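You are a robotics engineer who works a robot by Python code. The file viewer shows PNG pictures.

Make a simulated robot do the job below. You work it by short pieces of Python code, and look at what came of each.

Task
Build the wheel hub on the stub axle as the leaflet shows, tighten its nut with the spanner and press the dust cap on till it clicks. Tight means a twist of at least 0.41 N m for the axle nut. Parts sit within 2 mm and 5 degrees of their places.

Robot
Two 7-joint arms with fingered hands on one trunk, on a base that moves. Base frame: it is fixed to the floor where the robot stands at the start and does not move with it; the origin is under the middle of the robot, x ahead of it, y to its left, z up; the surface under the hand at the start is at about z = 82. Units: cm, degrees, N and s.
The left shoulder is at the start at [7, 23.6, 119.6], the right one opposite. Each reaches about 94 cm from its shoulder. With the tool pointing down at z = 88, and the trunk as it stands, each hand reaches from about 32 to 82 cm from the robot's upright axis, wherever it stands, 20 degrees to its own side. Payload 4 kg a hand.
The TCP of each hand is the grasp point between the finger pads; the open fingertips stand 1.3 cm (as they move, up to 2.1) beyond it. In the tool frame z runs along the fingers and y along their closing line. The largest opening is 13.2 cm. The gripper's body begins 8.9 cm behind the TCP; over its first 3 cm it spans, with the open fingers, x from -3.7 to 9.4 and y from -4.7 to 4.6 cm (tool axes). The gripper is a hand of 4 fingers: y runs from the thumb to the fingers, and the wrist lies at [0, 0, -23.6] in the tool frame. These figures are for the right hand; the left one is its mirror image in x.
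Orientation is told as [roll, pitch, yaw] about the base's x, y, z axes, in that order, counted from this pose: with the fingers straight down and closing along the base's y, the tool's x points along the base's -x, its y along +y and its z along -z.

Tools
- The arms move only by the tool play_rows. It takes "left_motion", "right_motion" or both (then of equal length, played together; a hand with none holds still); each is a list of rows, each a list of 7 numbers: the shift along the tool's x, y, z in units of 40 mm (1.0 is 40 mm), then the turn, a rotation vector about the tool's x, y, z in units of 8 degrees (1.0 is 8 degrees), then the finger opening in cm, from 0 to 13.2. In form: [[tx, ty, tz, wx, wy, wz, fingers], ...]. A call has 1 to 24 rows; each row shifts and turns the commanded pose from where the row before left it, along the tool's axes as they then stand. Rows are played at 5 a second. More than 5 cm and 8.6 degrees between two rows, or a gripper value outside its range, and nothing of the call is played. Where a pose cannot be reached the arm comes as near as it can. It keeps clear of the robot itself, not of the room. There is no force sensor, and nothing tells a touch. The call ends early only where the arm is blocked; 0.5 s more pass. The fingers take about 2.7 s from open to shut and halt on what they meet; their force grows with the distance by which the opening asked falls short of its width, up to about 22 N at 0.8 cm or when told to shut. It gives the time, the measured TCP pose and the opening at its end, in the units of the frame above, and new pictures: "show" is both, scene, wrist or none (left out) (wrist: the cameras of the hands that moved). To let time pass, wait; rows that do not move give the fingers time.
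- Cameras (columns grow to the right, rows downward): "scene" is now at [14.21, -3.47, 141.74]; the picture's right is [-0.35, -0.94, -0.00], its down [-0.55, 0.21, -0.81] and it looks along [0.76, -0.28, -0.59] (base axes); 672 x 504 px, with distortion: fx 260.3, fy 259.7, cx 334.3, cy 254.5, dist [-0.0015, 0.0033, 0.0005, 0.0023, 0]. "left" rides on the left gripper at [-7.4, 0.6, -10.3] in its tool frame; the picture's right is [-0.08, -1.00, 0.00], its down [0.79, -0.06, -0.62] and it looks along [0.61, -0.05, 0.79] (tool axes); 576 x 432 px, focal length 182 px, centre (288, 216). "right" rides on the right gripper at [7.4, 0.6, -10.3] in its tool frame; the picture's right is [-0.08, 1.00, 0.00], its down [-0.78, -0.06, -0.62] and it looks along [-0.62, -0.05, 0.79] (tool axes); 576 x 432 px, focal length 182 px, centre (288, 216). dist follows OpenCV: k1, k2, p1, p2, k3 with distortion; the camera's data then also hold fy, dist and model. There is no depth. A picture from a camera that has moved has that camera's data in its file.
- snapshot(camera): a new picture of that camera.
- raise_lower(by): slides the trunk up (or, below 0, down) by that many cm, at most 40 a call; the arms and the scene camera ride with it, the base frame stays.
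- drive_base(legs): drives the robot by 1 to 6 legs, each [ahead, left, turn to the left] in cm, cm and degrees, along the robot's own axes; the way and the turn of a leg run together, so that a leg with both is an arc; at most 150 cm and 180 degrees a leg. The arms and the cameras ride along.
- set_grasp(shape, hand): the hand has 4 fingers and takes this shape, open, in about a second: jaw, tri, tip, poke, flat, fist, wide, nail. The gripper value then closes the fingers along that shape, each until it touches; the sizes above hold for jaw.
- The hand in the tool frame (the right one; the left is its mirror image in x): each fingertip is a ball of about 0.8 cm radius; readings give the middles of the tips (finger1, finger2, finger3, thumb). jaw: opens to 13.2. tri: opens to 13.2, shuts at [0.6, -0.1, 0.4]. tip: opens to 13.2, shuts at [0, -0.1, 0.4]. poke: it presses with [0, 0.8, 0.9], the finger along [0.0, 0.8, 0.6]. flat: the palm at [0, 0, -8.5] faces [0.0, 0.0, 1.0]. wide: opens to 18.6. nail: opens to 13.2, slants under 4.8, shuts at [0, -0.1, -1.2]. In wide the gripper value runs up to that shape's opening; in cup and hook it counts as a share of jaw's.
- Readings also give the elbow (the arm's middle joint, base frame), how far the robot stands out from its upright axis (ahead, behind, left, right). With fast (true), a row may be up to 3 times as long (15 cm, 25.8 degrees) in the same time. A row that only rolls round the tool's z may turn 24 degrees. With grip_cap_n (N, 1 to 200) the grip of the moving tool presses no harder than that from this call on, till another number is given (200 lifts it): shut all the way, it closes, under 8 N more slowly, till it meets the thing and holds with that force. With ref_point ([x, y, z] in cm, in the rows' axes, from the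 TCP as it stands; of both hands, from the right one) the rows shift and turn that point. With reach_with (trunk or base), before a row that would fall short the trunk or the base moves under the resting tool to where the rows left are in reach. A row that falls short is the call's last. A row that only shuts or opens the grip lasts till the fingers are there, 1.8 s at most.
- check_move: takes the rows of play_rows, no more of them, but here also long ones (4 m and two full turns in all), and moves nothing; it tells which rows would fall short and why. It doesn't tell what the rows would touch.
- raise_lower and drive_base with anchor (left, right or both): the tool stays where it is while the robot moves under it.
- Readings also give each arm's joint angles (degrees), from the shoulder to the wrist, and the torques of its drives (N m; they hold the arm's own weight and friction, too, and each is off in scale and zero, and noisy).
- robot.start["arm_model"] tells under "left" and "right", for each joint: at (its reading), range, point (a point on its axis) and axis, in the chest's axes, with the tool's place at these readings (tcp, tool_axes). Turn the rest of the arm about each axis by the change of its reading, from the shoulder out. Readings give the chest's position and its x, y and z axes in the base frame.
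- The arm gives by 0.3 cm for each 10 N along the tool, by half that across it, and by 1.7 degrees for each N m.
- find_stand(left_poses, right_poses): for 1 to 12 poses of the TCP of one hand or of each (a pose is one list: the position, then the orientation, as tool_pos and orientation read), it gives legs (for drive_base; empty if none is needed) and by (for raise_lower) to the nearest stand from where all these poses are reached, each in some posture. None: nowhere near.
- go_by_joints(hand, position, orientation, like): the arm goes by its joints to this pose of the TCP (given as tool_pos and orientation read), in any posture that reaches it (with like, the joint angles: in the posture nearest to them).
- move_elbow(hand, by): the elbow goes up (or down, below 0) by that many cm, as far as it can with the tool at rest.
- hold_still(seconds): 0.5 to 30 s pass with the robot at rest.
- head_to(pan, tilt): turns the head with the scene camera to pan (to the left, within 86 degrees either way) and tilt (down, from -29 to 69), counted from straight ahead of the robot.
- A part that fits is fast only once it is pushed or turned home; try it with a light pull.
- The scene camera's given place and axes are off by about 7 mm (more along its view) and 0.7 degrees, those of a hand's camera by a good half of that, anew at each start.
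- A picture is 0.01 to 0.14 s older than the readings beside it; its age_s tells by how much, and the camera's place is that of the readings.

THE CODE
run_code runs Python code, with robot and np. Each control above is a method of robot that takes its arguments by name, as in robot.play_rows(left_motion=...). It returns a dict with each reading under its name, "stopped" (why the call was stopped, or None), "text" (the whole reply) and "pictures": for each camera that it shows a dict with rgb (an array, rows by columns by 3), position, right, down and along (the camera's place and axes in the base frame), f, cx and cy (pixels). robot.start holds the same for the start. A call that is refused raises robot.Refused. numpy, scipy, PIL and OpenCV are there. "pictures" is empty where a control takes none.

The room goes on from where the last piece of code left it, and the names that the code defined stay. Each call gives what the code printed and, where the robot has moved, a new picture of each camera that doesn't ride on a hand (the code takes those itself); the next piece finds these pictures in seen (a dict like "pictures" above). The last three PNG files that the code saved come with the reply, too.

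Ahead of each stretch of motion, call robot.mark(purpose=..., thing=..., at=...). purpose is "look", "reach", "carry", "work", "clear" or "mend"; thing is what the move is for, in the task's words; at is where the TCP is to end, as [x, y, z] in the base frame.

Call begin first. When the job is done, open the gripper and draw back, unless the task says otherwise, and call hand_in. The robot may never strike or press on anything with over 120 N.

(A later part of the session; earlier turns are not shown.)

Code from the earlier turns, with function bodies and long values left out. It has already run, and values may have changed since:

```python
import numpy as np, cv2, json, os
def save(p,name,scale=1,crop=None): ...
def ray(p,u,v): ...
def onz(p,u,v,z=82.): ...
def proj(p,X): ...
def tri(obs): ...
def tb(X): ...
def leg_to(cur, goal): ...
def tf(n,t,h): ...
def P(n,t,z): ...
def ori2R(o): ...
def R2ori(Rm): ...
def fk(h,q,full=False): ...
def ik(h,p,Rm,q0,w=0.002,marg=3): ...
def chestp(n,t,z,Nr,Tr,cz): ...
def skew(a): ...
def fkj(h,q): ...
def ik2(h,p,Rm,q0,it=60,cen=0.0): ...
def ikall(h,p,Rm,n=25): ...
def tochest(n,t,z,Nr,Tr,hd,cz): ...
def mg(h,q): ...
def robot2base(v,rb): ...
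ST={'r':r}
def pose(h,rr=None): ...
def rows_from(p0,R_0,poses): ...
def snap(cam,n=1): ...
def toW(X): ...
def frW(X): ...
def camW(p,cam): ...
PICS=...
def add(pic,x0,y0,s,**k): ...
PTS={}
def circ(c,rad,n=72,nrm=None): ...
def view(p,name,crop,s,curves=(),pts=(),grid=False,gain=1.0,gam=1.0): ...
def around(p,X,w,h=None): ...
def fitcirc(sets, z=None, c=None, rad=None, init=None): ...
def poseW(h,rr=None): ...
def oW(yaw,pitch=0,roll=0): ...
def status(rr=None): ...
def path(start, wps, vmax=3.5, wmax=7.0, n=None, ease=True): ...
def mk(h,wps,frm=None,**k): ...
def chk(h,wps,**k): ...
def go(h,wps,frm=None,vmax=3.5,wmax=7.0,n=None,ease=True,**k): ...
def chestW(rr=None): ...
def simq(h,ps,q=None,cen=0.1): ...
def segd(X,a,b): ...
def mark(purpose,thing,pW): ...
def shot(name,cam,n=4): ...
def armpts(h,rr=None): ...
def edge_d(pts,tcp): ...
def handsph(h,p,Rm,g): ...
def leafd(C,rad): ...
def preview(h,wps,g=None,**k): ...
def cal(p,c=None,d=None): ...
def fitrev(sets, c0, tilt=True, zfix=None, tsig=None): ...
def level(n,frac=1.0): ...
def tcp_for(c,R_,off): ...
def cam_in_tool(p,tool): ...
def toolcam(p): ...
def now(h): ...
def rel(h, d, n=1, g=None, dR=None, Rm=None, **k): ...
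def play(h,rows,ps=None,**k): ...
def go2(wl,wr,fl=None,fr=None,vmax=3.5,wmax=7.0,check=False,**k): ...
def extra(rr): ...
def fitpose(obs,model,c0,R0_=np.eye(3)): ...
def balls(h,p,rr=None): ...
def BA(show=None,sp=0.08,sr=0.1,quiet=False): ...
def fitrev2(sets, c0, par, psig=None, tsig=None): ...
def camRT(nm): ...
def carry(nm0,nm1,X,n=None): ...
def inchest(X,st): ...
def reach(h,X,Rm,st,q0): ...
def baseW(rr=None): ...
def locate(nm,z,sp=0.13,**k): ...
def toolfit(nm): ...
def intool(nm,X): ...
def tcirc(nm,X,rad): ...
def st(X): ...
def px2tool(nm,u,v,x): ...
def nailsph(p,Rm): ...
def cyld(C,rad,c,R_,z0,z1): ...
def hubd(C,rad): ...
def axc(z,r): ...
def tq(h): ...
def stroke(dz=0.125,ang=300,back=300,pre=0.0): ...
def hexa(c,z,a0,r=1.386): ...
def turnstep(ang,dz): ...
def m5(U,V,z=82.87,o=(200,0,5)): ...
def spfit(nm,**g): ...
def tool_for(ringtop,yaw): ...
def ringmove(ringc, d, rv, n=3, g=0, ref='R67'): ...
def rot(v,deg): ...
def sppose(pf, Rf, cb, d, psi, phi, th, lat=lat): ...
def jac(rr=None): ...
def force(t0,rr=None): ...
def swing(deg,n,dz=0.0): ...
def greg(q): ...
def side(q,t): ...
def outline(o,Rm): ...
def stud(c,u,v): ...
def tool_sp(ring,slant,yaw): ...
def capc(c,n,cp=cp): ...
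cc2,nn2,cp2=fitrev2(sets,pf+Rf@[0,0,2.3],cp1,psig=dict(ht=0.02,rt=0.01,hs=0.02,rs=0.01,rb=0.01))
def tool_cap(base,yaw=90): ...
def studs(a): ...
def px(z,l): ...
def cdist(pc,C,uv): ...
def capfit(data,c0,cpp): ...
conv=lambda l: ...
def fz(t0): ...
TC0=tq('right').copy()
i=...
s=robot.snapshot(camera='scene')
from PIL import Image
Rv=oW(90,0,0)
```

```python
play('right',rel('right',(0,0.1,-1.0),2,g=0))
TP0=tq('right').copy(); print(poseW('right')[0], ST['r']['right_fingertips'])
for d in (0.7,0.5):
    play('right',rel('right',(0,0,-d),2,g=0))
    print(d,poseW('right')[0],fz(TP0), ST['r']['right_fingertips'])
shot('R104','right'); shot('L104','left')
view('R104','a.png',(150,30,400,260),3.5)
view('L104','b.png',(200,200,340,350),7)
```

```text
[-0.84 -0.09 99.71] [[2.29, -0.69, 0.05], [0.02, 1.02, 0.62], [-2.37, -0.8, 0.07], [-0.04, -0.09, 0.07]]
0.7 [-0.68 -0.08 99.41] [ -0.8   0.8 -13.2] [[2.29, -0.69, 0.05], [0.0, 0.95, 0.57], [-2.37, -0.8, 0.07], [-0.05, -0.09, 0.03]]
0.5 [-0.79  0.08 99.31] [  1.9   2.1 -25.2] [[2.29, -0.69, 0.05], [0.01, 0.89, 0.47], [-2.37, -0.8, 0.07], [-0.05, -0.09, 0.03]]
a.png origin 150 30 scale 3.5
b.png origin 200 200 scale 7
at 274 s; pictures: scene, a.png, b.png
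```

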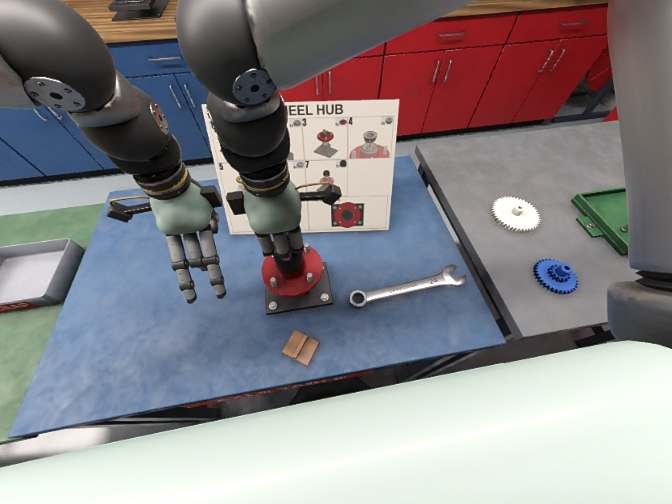

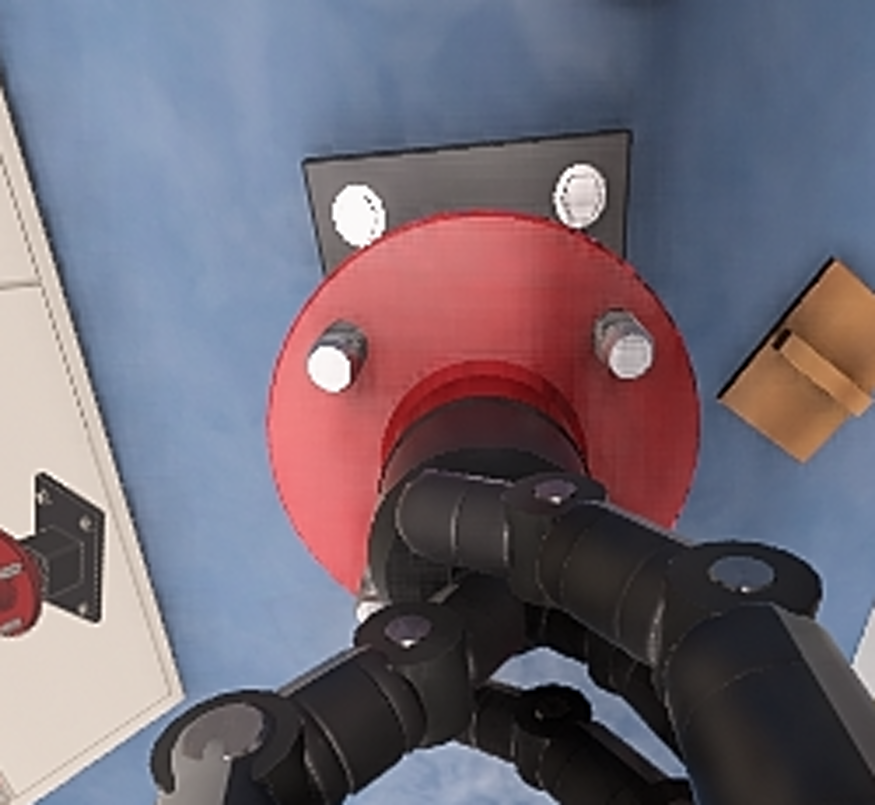

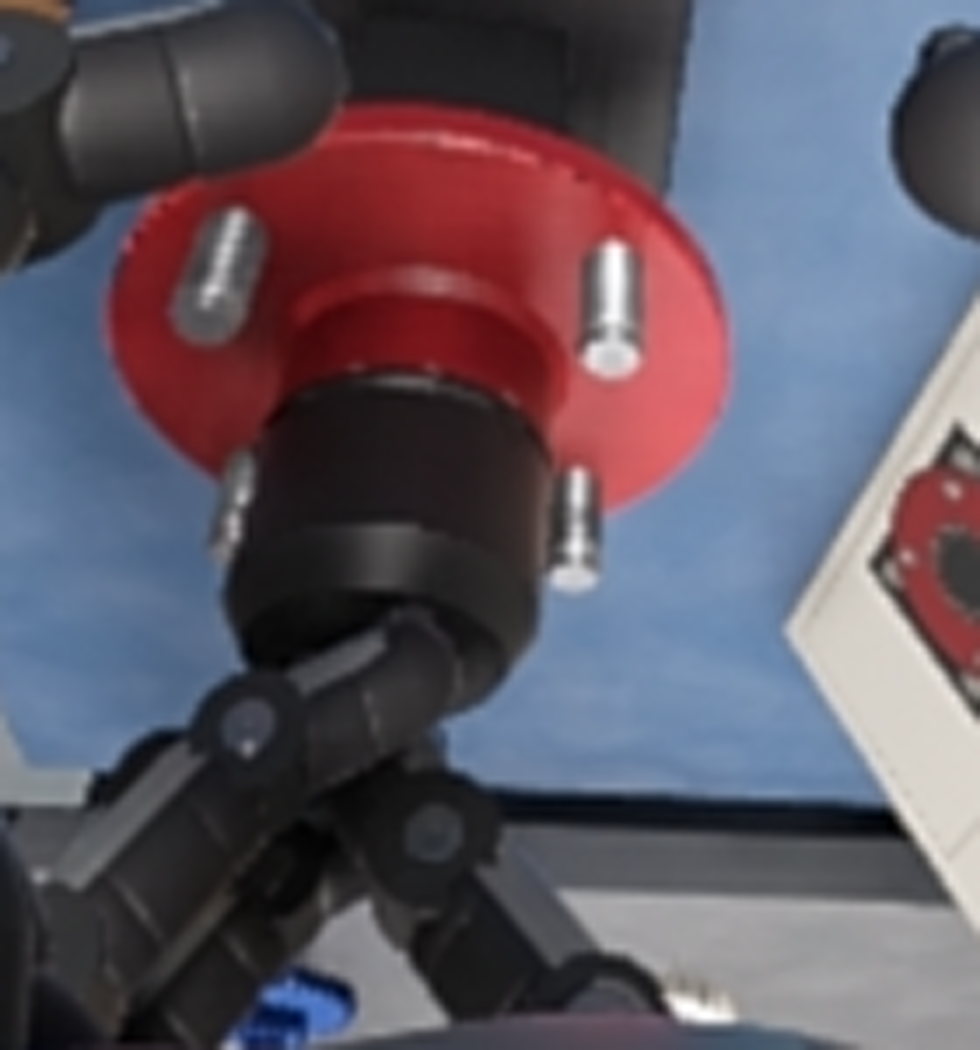

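```python
for i,d in enumerate((0.45,0.4)):
    play('right',rel('right',(0,0,-d),2,g=0))
    F=fz(TP0)
    print(d,poseW('right')[0],F, ST['r']['right_fingertips'])
    shot('L%d'%(105+i),'left')
    if F[2]<-45: break
shot('R106','right')
view('R106','a.png',(0,0,576,432),2)
view('L105','b.png',(200,200,340,350),7)
view('L106' if i==1 else 'L105','c.png',(200,200,340,350),7)
```

```text
0.45 [-0.78  0.25 99.2 ] [  2.3   2.3 -35.4] [[2.29, -0.69, 0.05], [-0.01, 0.94, 0.37], [-2.37, -0.8, 0.07], [-0.03, -0.08, 0.06]]
0.4 [-0.68  0.08 99.14] [  2.4   0.9 -42.6] [[2.29, -0.69, 0.05], [0.04, 0.88, 0.31], [-2.37, -0.8, 0.07], [-0.03, -0.08, 0.06]]
a.png origin 0 0 scale 2
b.png origin 200 200 scale 7
c.png origin 200 200 scale 7
at 275 s; pictures: scene, a.png, b.png, c.png
```

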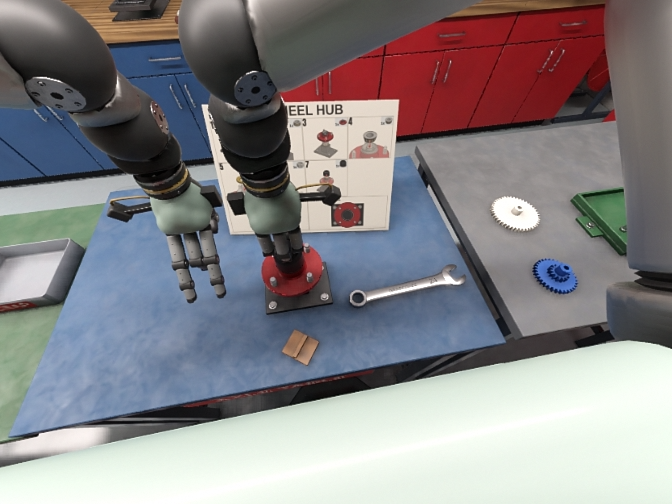

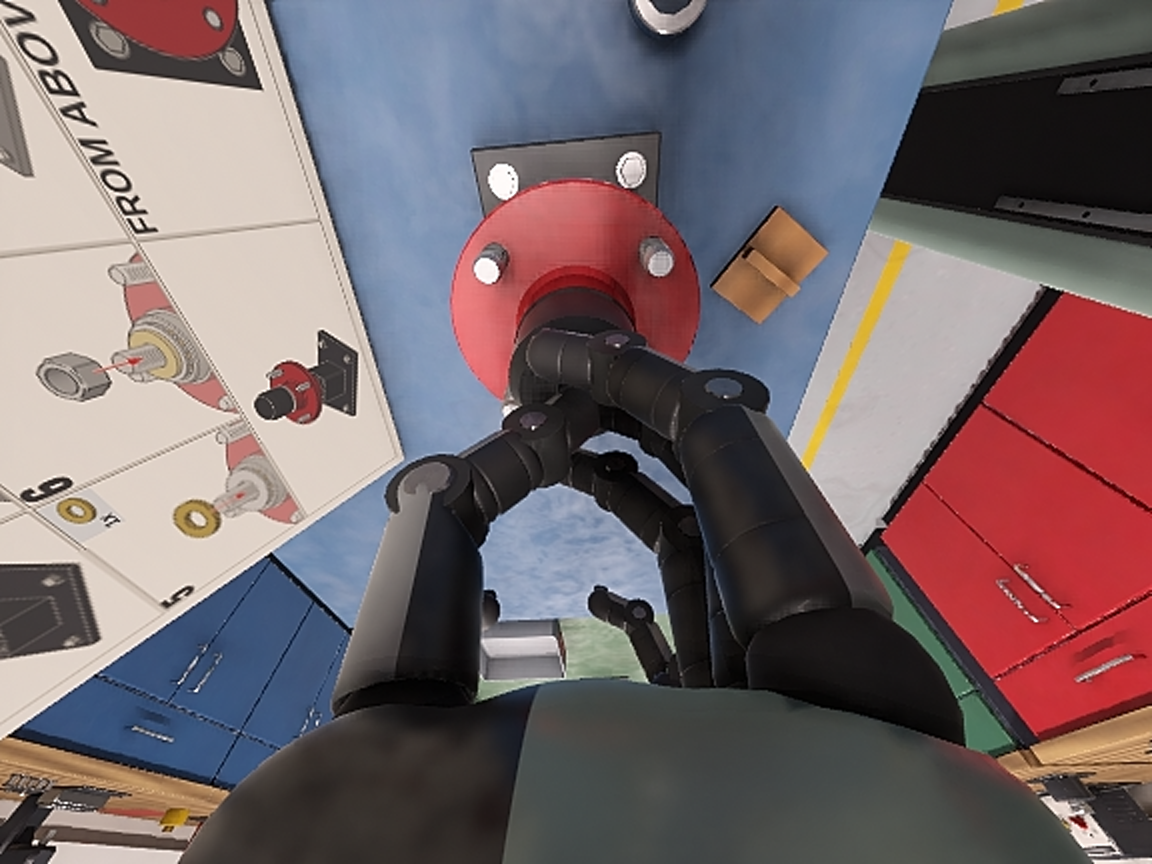

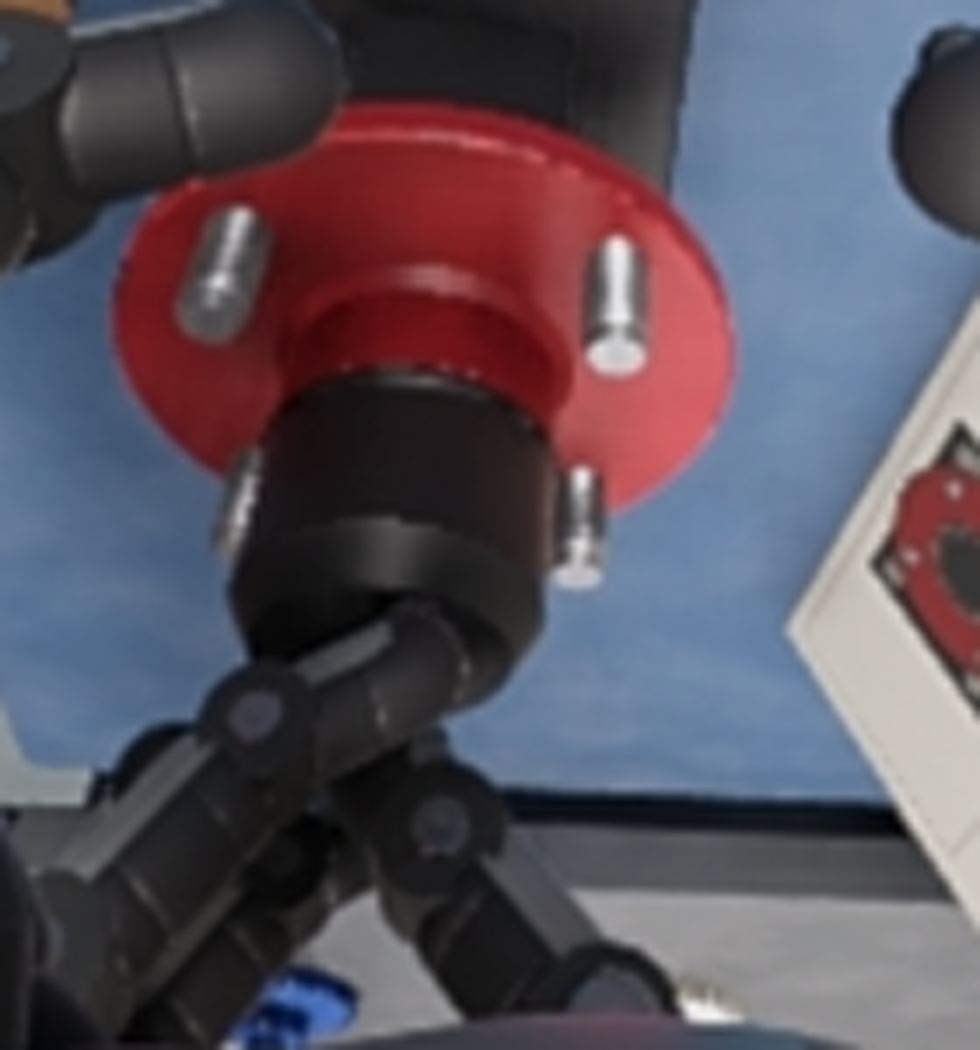

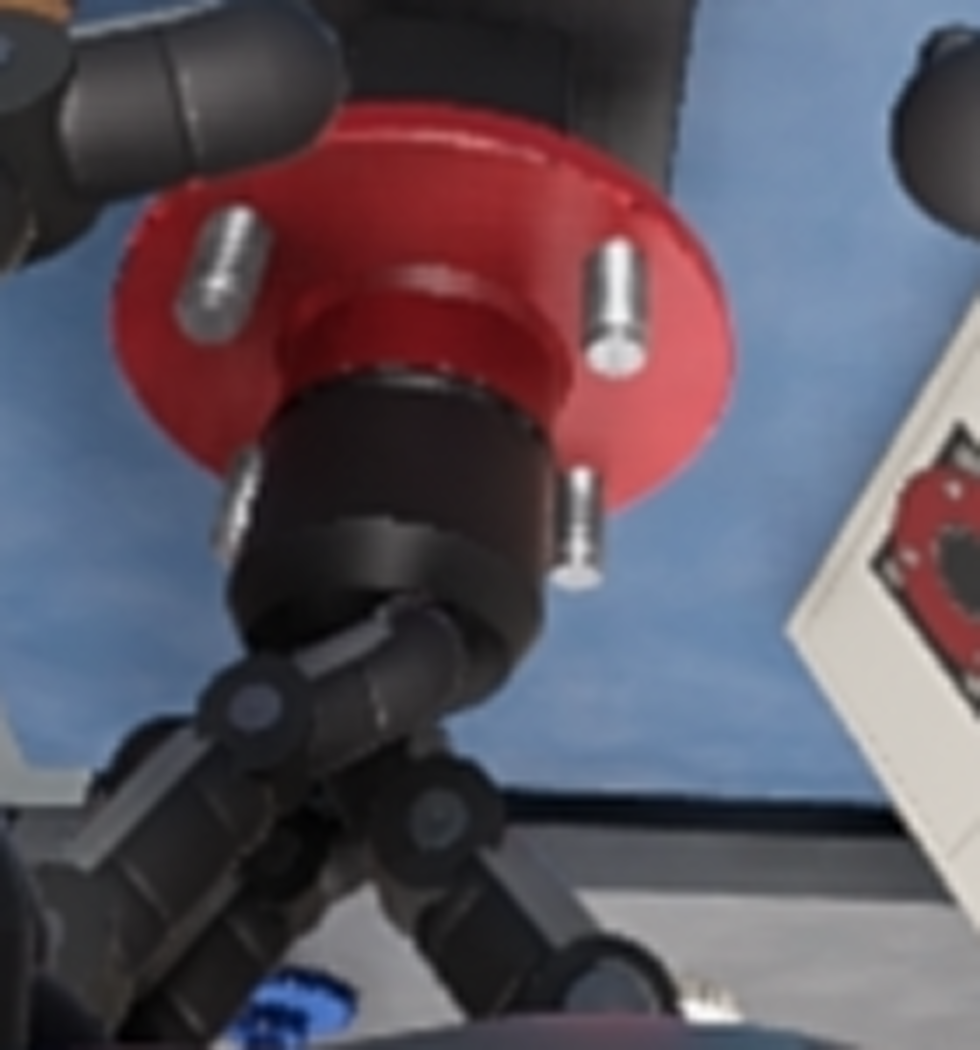

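```python
print(cp2)
view('R106','a.png',(115,155,195,225),12)
view('L106','b.png',(0,0,576,432),2)
```

```text
{'ht': 3.74, 'rt': 2.167, 'hs': 2.923, 'rs': 2.627, 'rb': 2.704}
a.png origin 115 155 scale 12
b.png origin 0 0 scale 2
at 275 s; pictures: a.png, b.png
```

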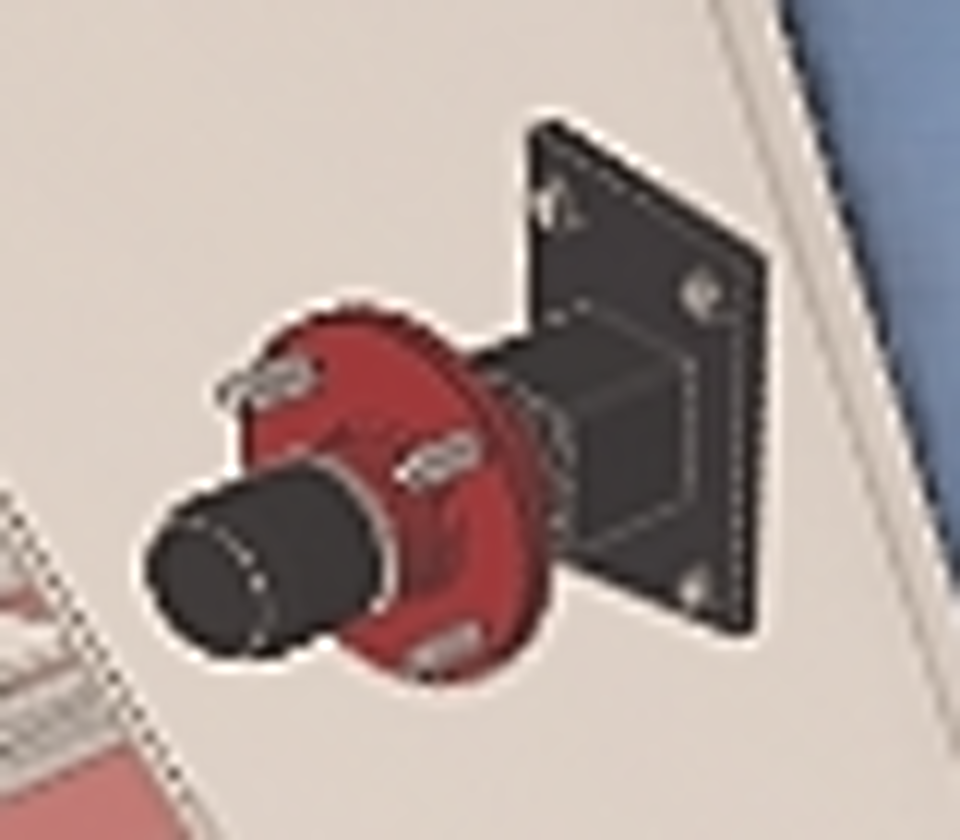

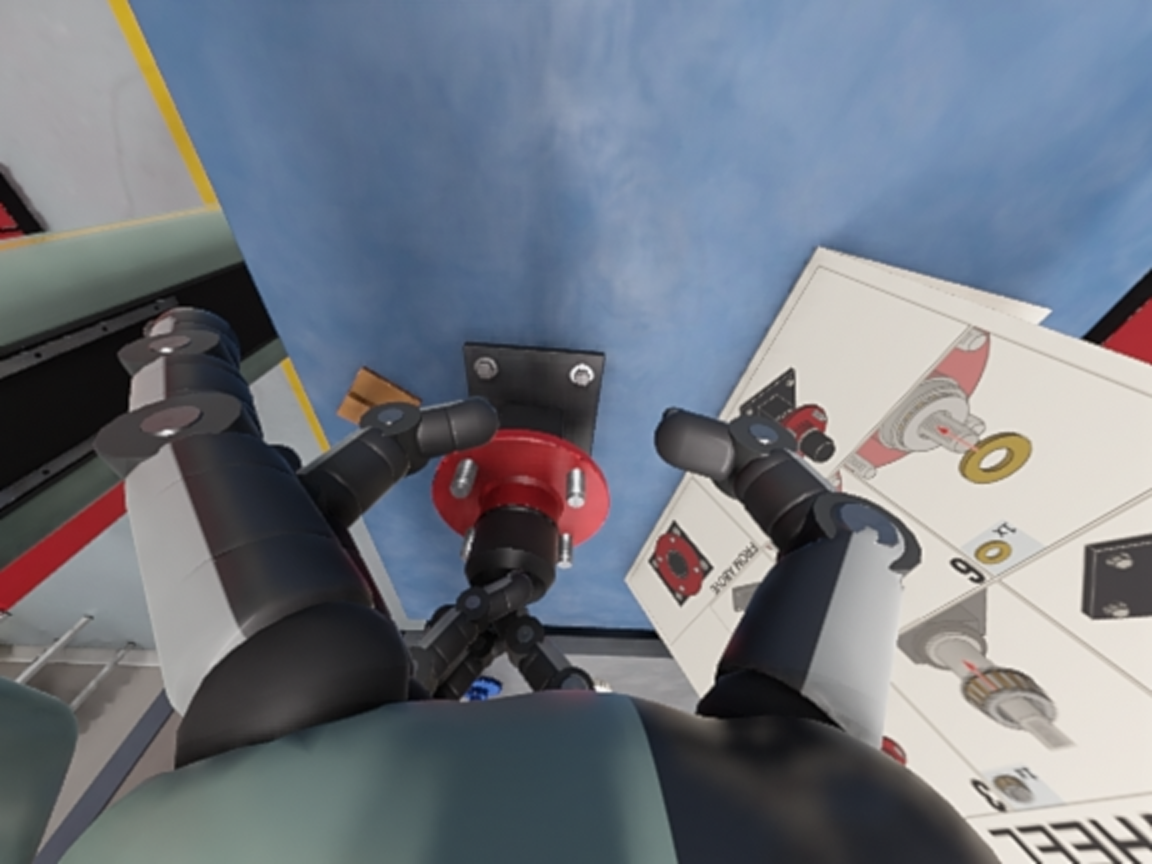

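```python
mark('work','dust cap',(-0.72,0.04,97.8))
rows=rel('right',(0,0,2.8),3,g=0)
rows+=[[0,0,0,0,0,0,6.8]]
play('right',rows)
print(poseW('right')[0],ST['r']['right_fingertips'])
p,_=poseW('right')
play('right',rel('right',np.array([-0.77,0.04,97.15])-p,3,g=6.8))
print(poseW('right')[0],ST['r']['right_fingertips'])
play('right',[[0,0,0,0,0,0,0]],grip_cap_n=4)
print(poseW('right')[0],ST['r']['right_finger_gap'],ST['r']['right_fingertips'])
TP1=tq('right').copy()
shot('R107','right'); shot('L107','left')
view('R107','a.png',(150,30,400,260),3.5)
view('L107','b.png',(200,200,340,350),7)
```

```text
[ -0.72   0.24 100.34] [[2.31, 4.19, 0.49], [-0.03, 4.22, 0.53], [-2.26, 4.18, 0.5], [0.0, -4.33, 0.32]]
[-0.72 -0.09 97.09] [[2.31, 4.19, 0.49], [-0.03, 4.22, 0.53], [-2.26, 4.18, 0.5], [0.0, -4.43, 0.32]]
[-0.73 -0.1  97.04] 4.8 [[2.29, 2.73, 0.48], [-0.01, 3.4, 0.5], [-2.28, 2.65, 0.61], [0.03, -3.61, 0.38]]
a.png origin 150 30 scale 3.5
b.png origin 200 200 scale 7
at 279 s; pictures: scene, a.png, b.png
```

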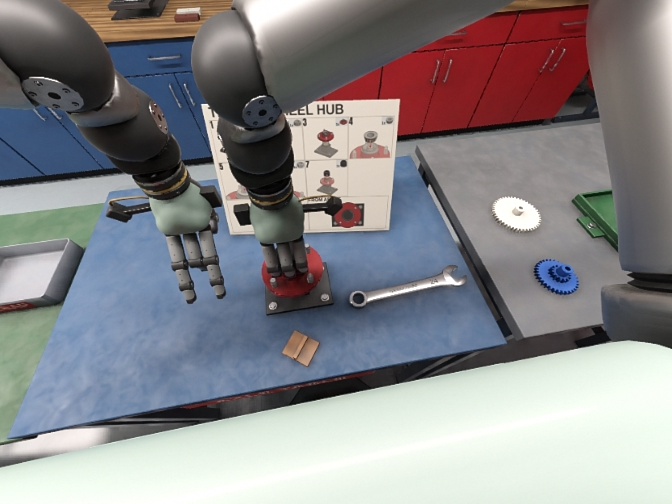

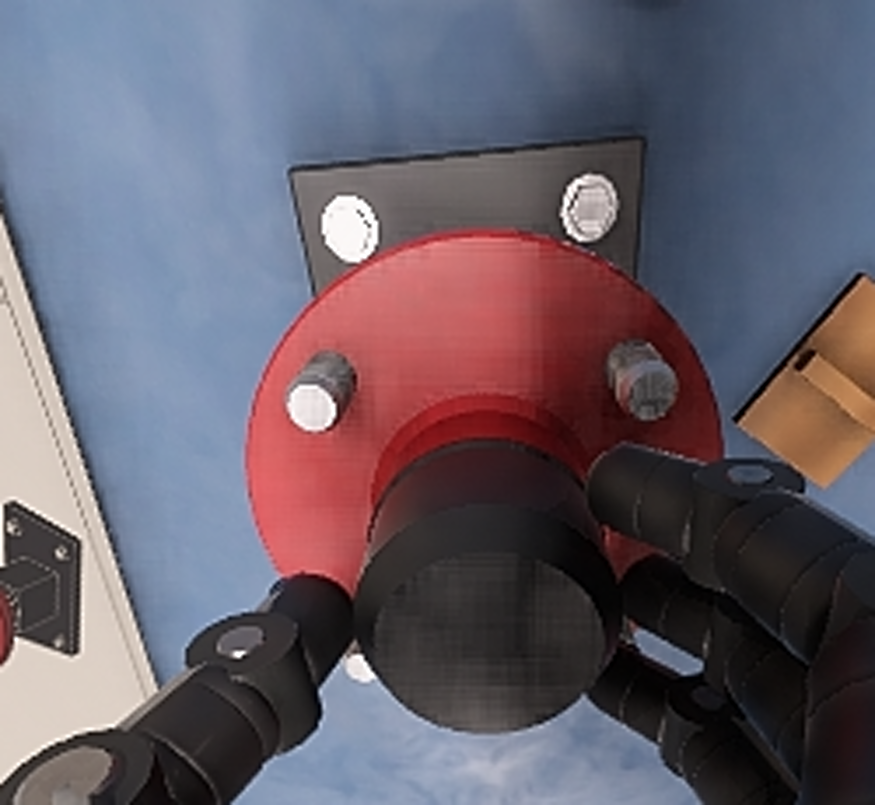

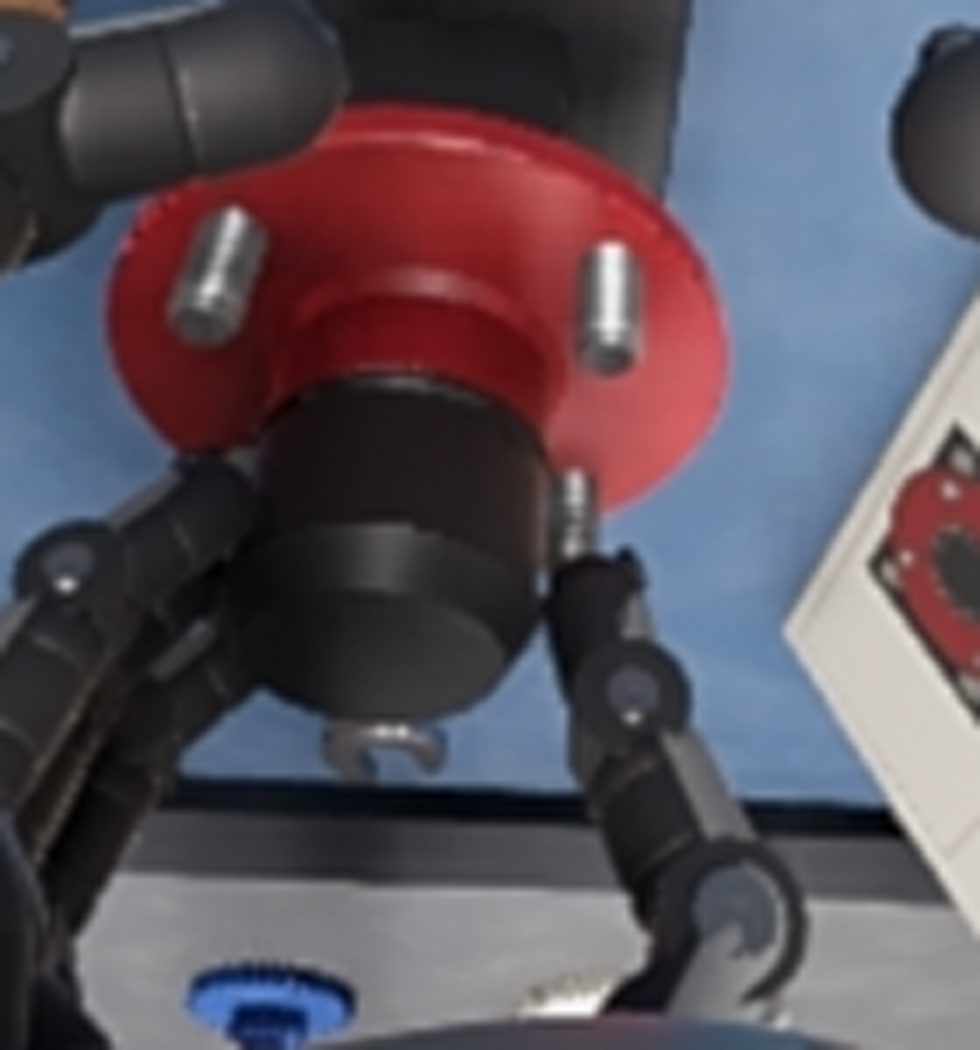

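```python
play('right',[[0,0,0,0,0,0,0]]*3)
print(poseW('right')[0],ST['r']['right_finger_gap'],ST['r']['right_fingertips'],fz(TP1))
shot('L108','left'); shot('R108','right')
view('R108','a.png',(150,30,400,260),3.5)
view('L108','b.png',(200,200,340,350),7)
```

```text
[-0.76 -0.1  96.98] 4.48 [[2.28, 2.25, 0.53], [-0.01, 3.4, 0.5], [-2.27, 2.54, 0.63], [-0.05, -3.66, 0.35]] [ 0.4 -0.5  1.4]
a.png origin 150 30 scale 3.5
b.png origin 200 200 scale 7
at 280 s; pictures: scene, a.png, b.png
```

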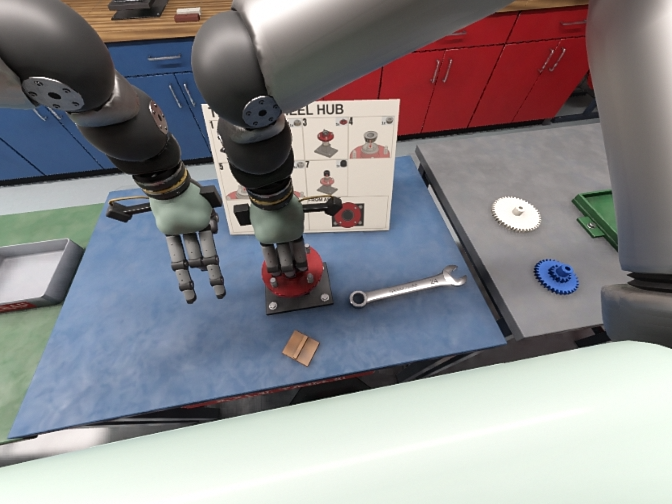

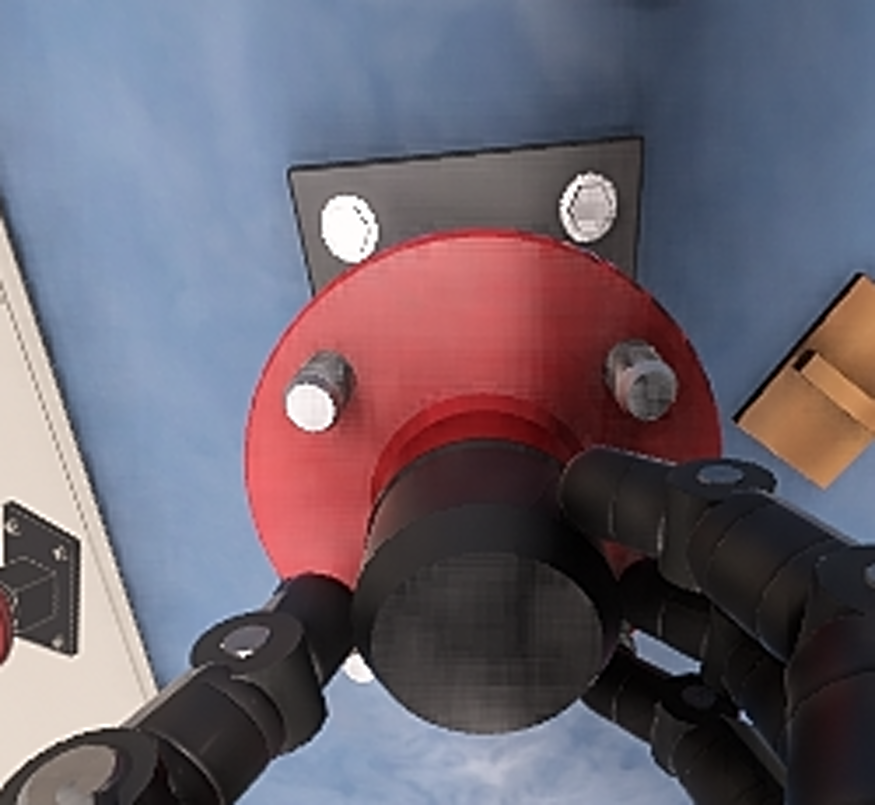

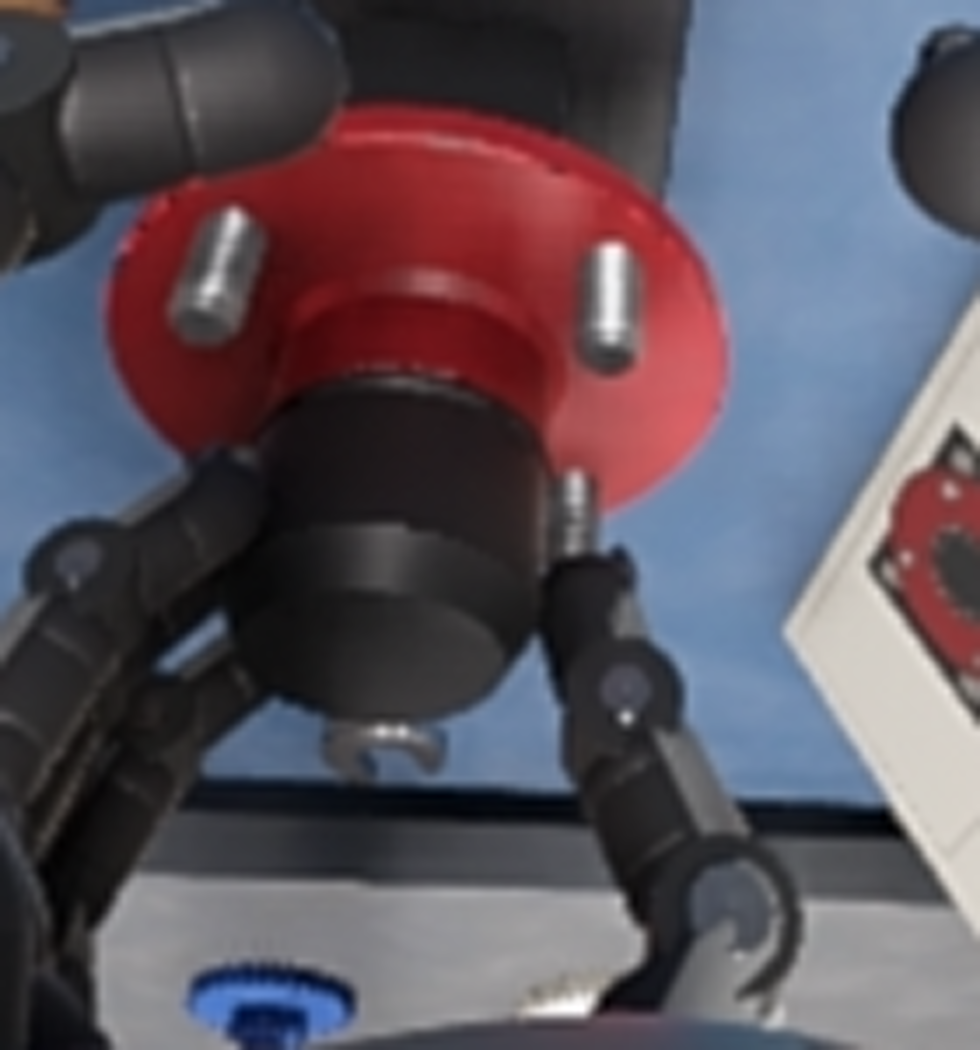

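```python
TP1=tq('right').copy()
play('right',rel('right',(0,0,0.5),3,g=0))
print(poseW('right')[0],ST['r']['right_finger_gap'],ST['r']['right_fingertips'],fz(TP1))
shot('L109','left'); shot('R109','right')
view('R109','a.png',(150,30,400,260),3.5)
view('L109','b.png',(200,200,340,350),7)
```

```text
[-0.81 -0.09 97.67] 4.45 [[2.28, 2.25, 0.53], [-0.01, 3.4, 0.5], [-2.33, 2.64, 0.54], [-0.02, -3.43, 0.33]] [0.4 0.1 4.3]
a.png origin 150 30 scale 3.5
b.png origin 200 200 scale 7
at 281 s; pictures: scene, a.png, b.png
```

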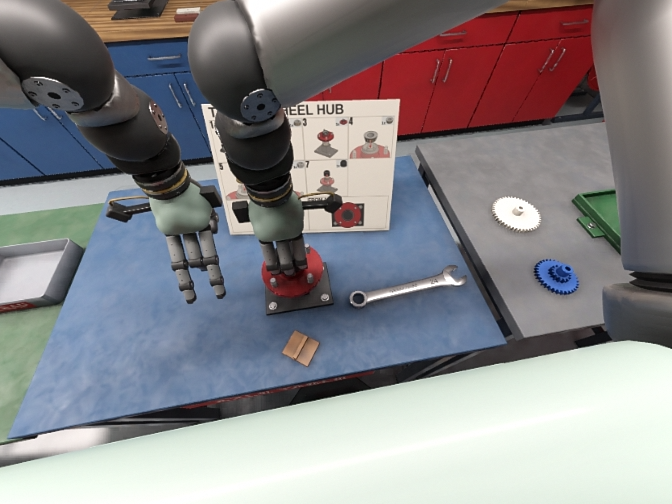

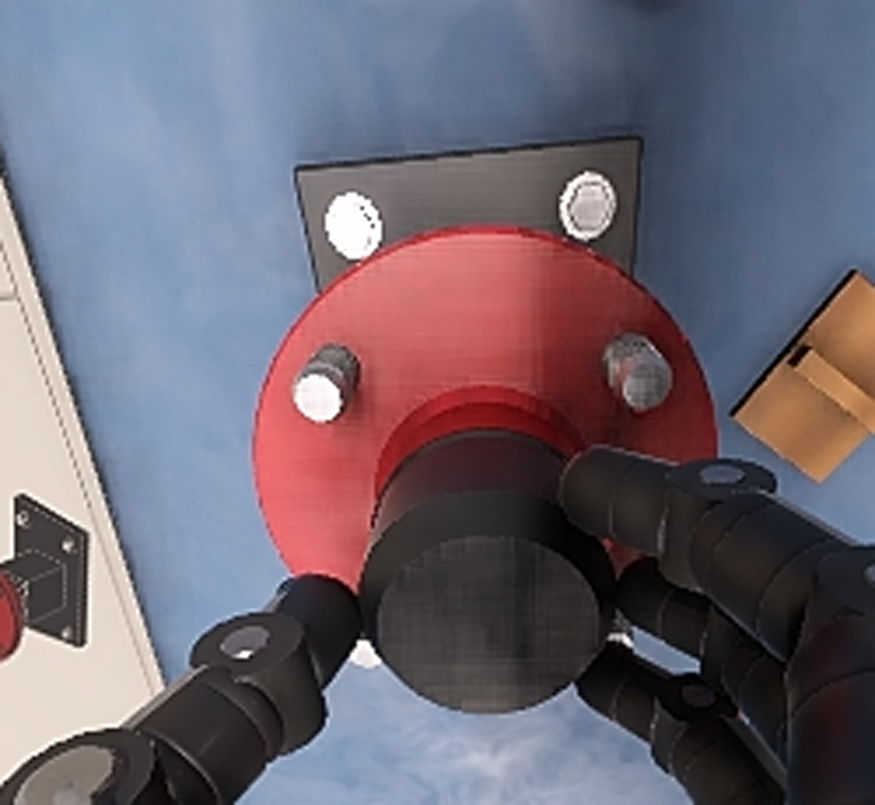

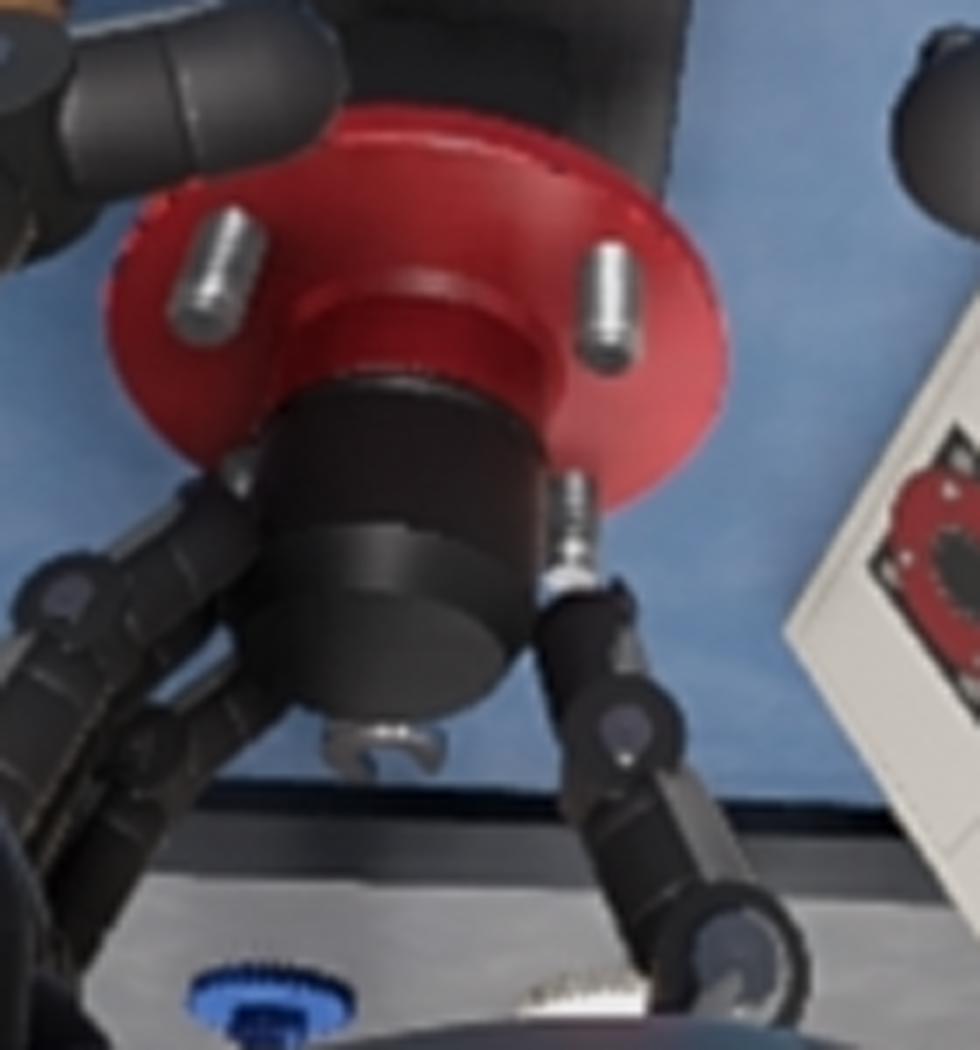

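```python
def ray_(p,uv):
    pc=cal(PICS[p]); 
    return pc
print(PTS)
from scipy.optimize import least_squares
obs={'R106':(115+385/12,155+490/12),'L106':(808/2,425/2)}
s=least_squares(lambda X:np.concatenate([proj(cal(PICS[k]),X)[0]-np.array(v) for k,v in obs.items()]),[16,5,87.])
XL=s.x;print(XL,s.fun)
ul=np.array([17.8-11.7,16.3+25.5,0]);ul/=np.linalg.norm(ul);vl=np.array([14.2,-2.07,26.35]);vl/=np.linalg.norm(vl)
L=[]
for k,p in PICS.items():
    try:
        pc=cal(p);q=proj(pc,np.array([XL,XL+ul,XL+vl]))
        H,Wd=p['rgb'].shape[:2]
        if (XL-pc['position'])@pc['along']>0 and 20<q[0,0]<Wd-20 and 20<q[0,1]<H-20:
            L.append((round(float(np.linalg.norm(q[2]-q[0])),1),round(float(np.linalg.norm(q[1]-q[0])),1),k,np.round(q[0])))
    except Exception as e: pass
L.sort(key=lambda a:-a[0]*a[1]);print(L[:25])
```

```text
{'bFL': array([ 3.09,  5.85, 83.33]), 'bFR': array([ 3.  , -5.73, 83.3 ]), 'bNL': array([-4.54,  5.89, 83.31]), 'bNR': array([-4.61, -5.65, 83.29]), 'cap': array([ 25.73, -34.63,  85.06]), 'lBL': array([17.65, 16.19, 82.51]), 'lBR': array([ 11.63, -25.44,  82.59]), 'lTR': array([ 28.19, -28.4 , 107.34]), 'nose': array([ 1.4 , 18.34, 87.08]), 'nut': array([-16.36, -30.04,  82.78]), 'pFL': array([ 4.68,  7.46, 82.84]), 'pFR': array([ 4.65, -7.36, 82.81]), 'pNL': array([-6.07,  7.49, 82.9 ]), 'pNR': array([-6.14, -7.3 , 82.84]), 'ring': array([ -6.71, -12.72,  83.4 ]), 'sF': array([ 5.5 , 16.01, 87.29]), 'sL': array([ 3.51, 22.66, 87.35]), 'sN': array([-3.11, 20.64, 87.31]), 'sR': array([-1.15, 13.98, 87.29]), 'top': array([-0.73,  0.05, 97.27]), 'wF': array([-10.64,   1.72,  82.52]), 'wL': array([-14.74,   4.75,  82.63]), 'wN': array([-18.26,  -0.01,  82.69]), 'wR': array([-14.14,  -3.06,  82.53]), 'wash': array([-14.48,   0.87,  83.64]),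 'bigc': array([ 35.37, -34.31,  83.57]), 'lbase': array([ 30.65, -28.06,  82.05]), 'small': array([28.38, 21.86, 83.15]), 'hFL': array([ 2.74,  3.42, 94.05]), 'hFR': array([ 2.66, -3.51, 94.07]), 'hNL': array([-4.21,  3.49, 94.07]), 'hNR': array([-4.23, -3.46, 94.07]), 't2': array([ -5.81, -30.17,  82.9 ]), 'tG': array([ -6.23, -20.11,  82.92])}
[20.1   5.07 86.82] [-0.03  0.02 -0.03 -0.02]
[(16.4, 17.5, 'L24', array([530.,  91.])), (16.3, 17.4, 'L25', array([527.,  93.])), (15.2, 16.5, 'L23', array([518.,  93.])), (13.0, 17.8, 'L40', array([522., 129.])), (12.8, 17.5, 'L41', array([518., 125.])), (12.1, 16.8, 'L38', array([511., 121.])), (12.1, 16.8, 'L39', array([511., 121.])), (11.8, 14.3, 'L22', array([485.,  83.])), (11.8, 11.6, 'L37', array([486., 160.])), (14.9, 9.1, 'L6', array([512., 111.])), (14.9, 9.1, 'L13', array([513., 111.])), (14.8, 9.0, 'L11', array([512., 112.])), (10.7, 10.8, 'L36', array([474., 160.])), (9.0, 10.9, 'L30', array([461., 149.])), (9.0, 10.9, 'L31', array([461., 150.])), (8.8, 10.1, 'R54', array([453., 186.])), (8.8, 9.9, 'R52', array([451., 190.])), (8.7, 9.9, 'R51', array([451., 189.])), (8.6, 9.8, 'R50', array([450., 188.])), (8.5, 9.8, 'R49', array([448., 186.])), (9.1, 7.6, 'L28', array([435., 365.])), (9.0, 7.6, 'L29', array([434., 365.])), (9.3, 6.9, 'R101', array([131., 208.])), (9.3, 6.9, 'R102', array([131., 208.])), (9.2, 6.9, 'R100', array([132., 207.]))]
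at 281 s; pictures: none, as the robot has not moved
```

```python
view('L40','a.png',(450,60,576,190),8)
view('L24','b.png',(450,20,576,160),8)
view('L38','c.png',(440,50,576,190),8)
```

```text
a.png origin 450 60 scale 8
b.png origin 450 20 scale 8
c.png origin 440 50 scale 8
at 281 s; pictures: a.png, b.png, c.png
```

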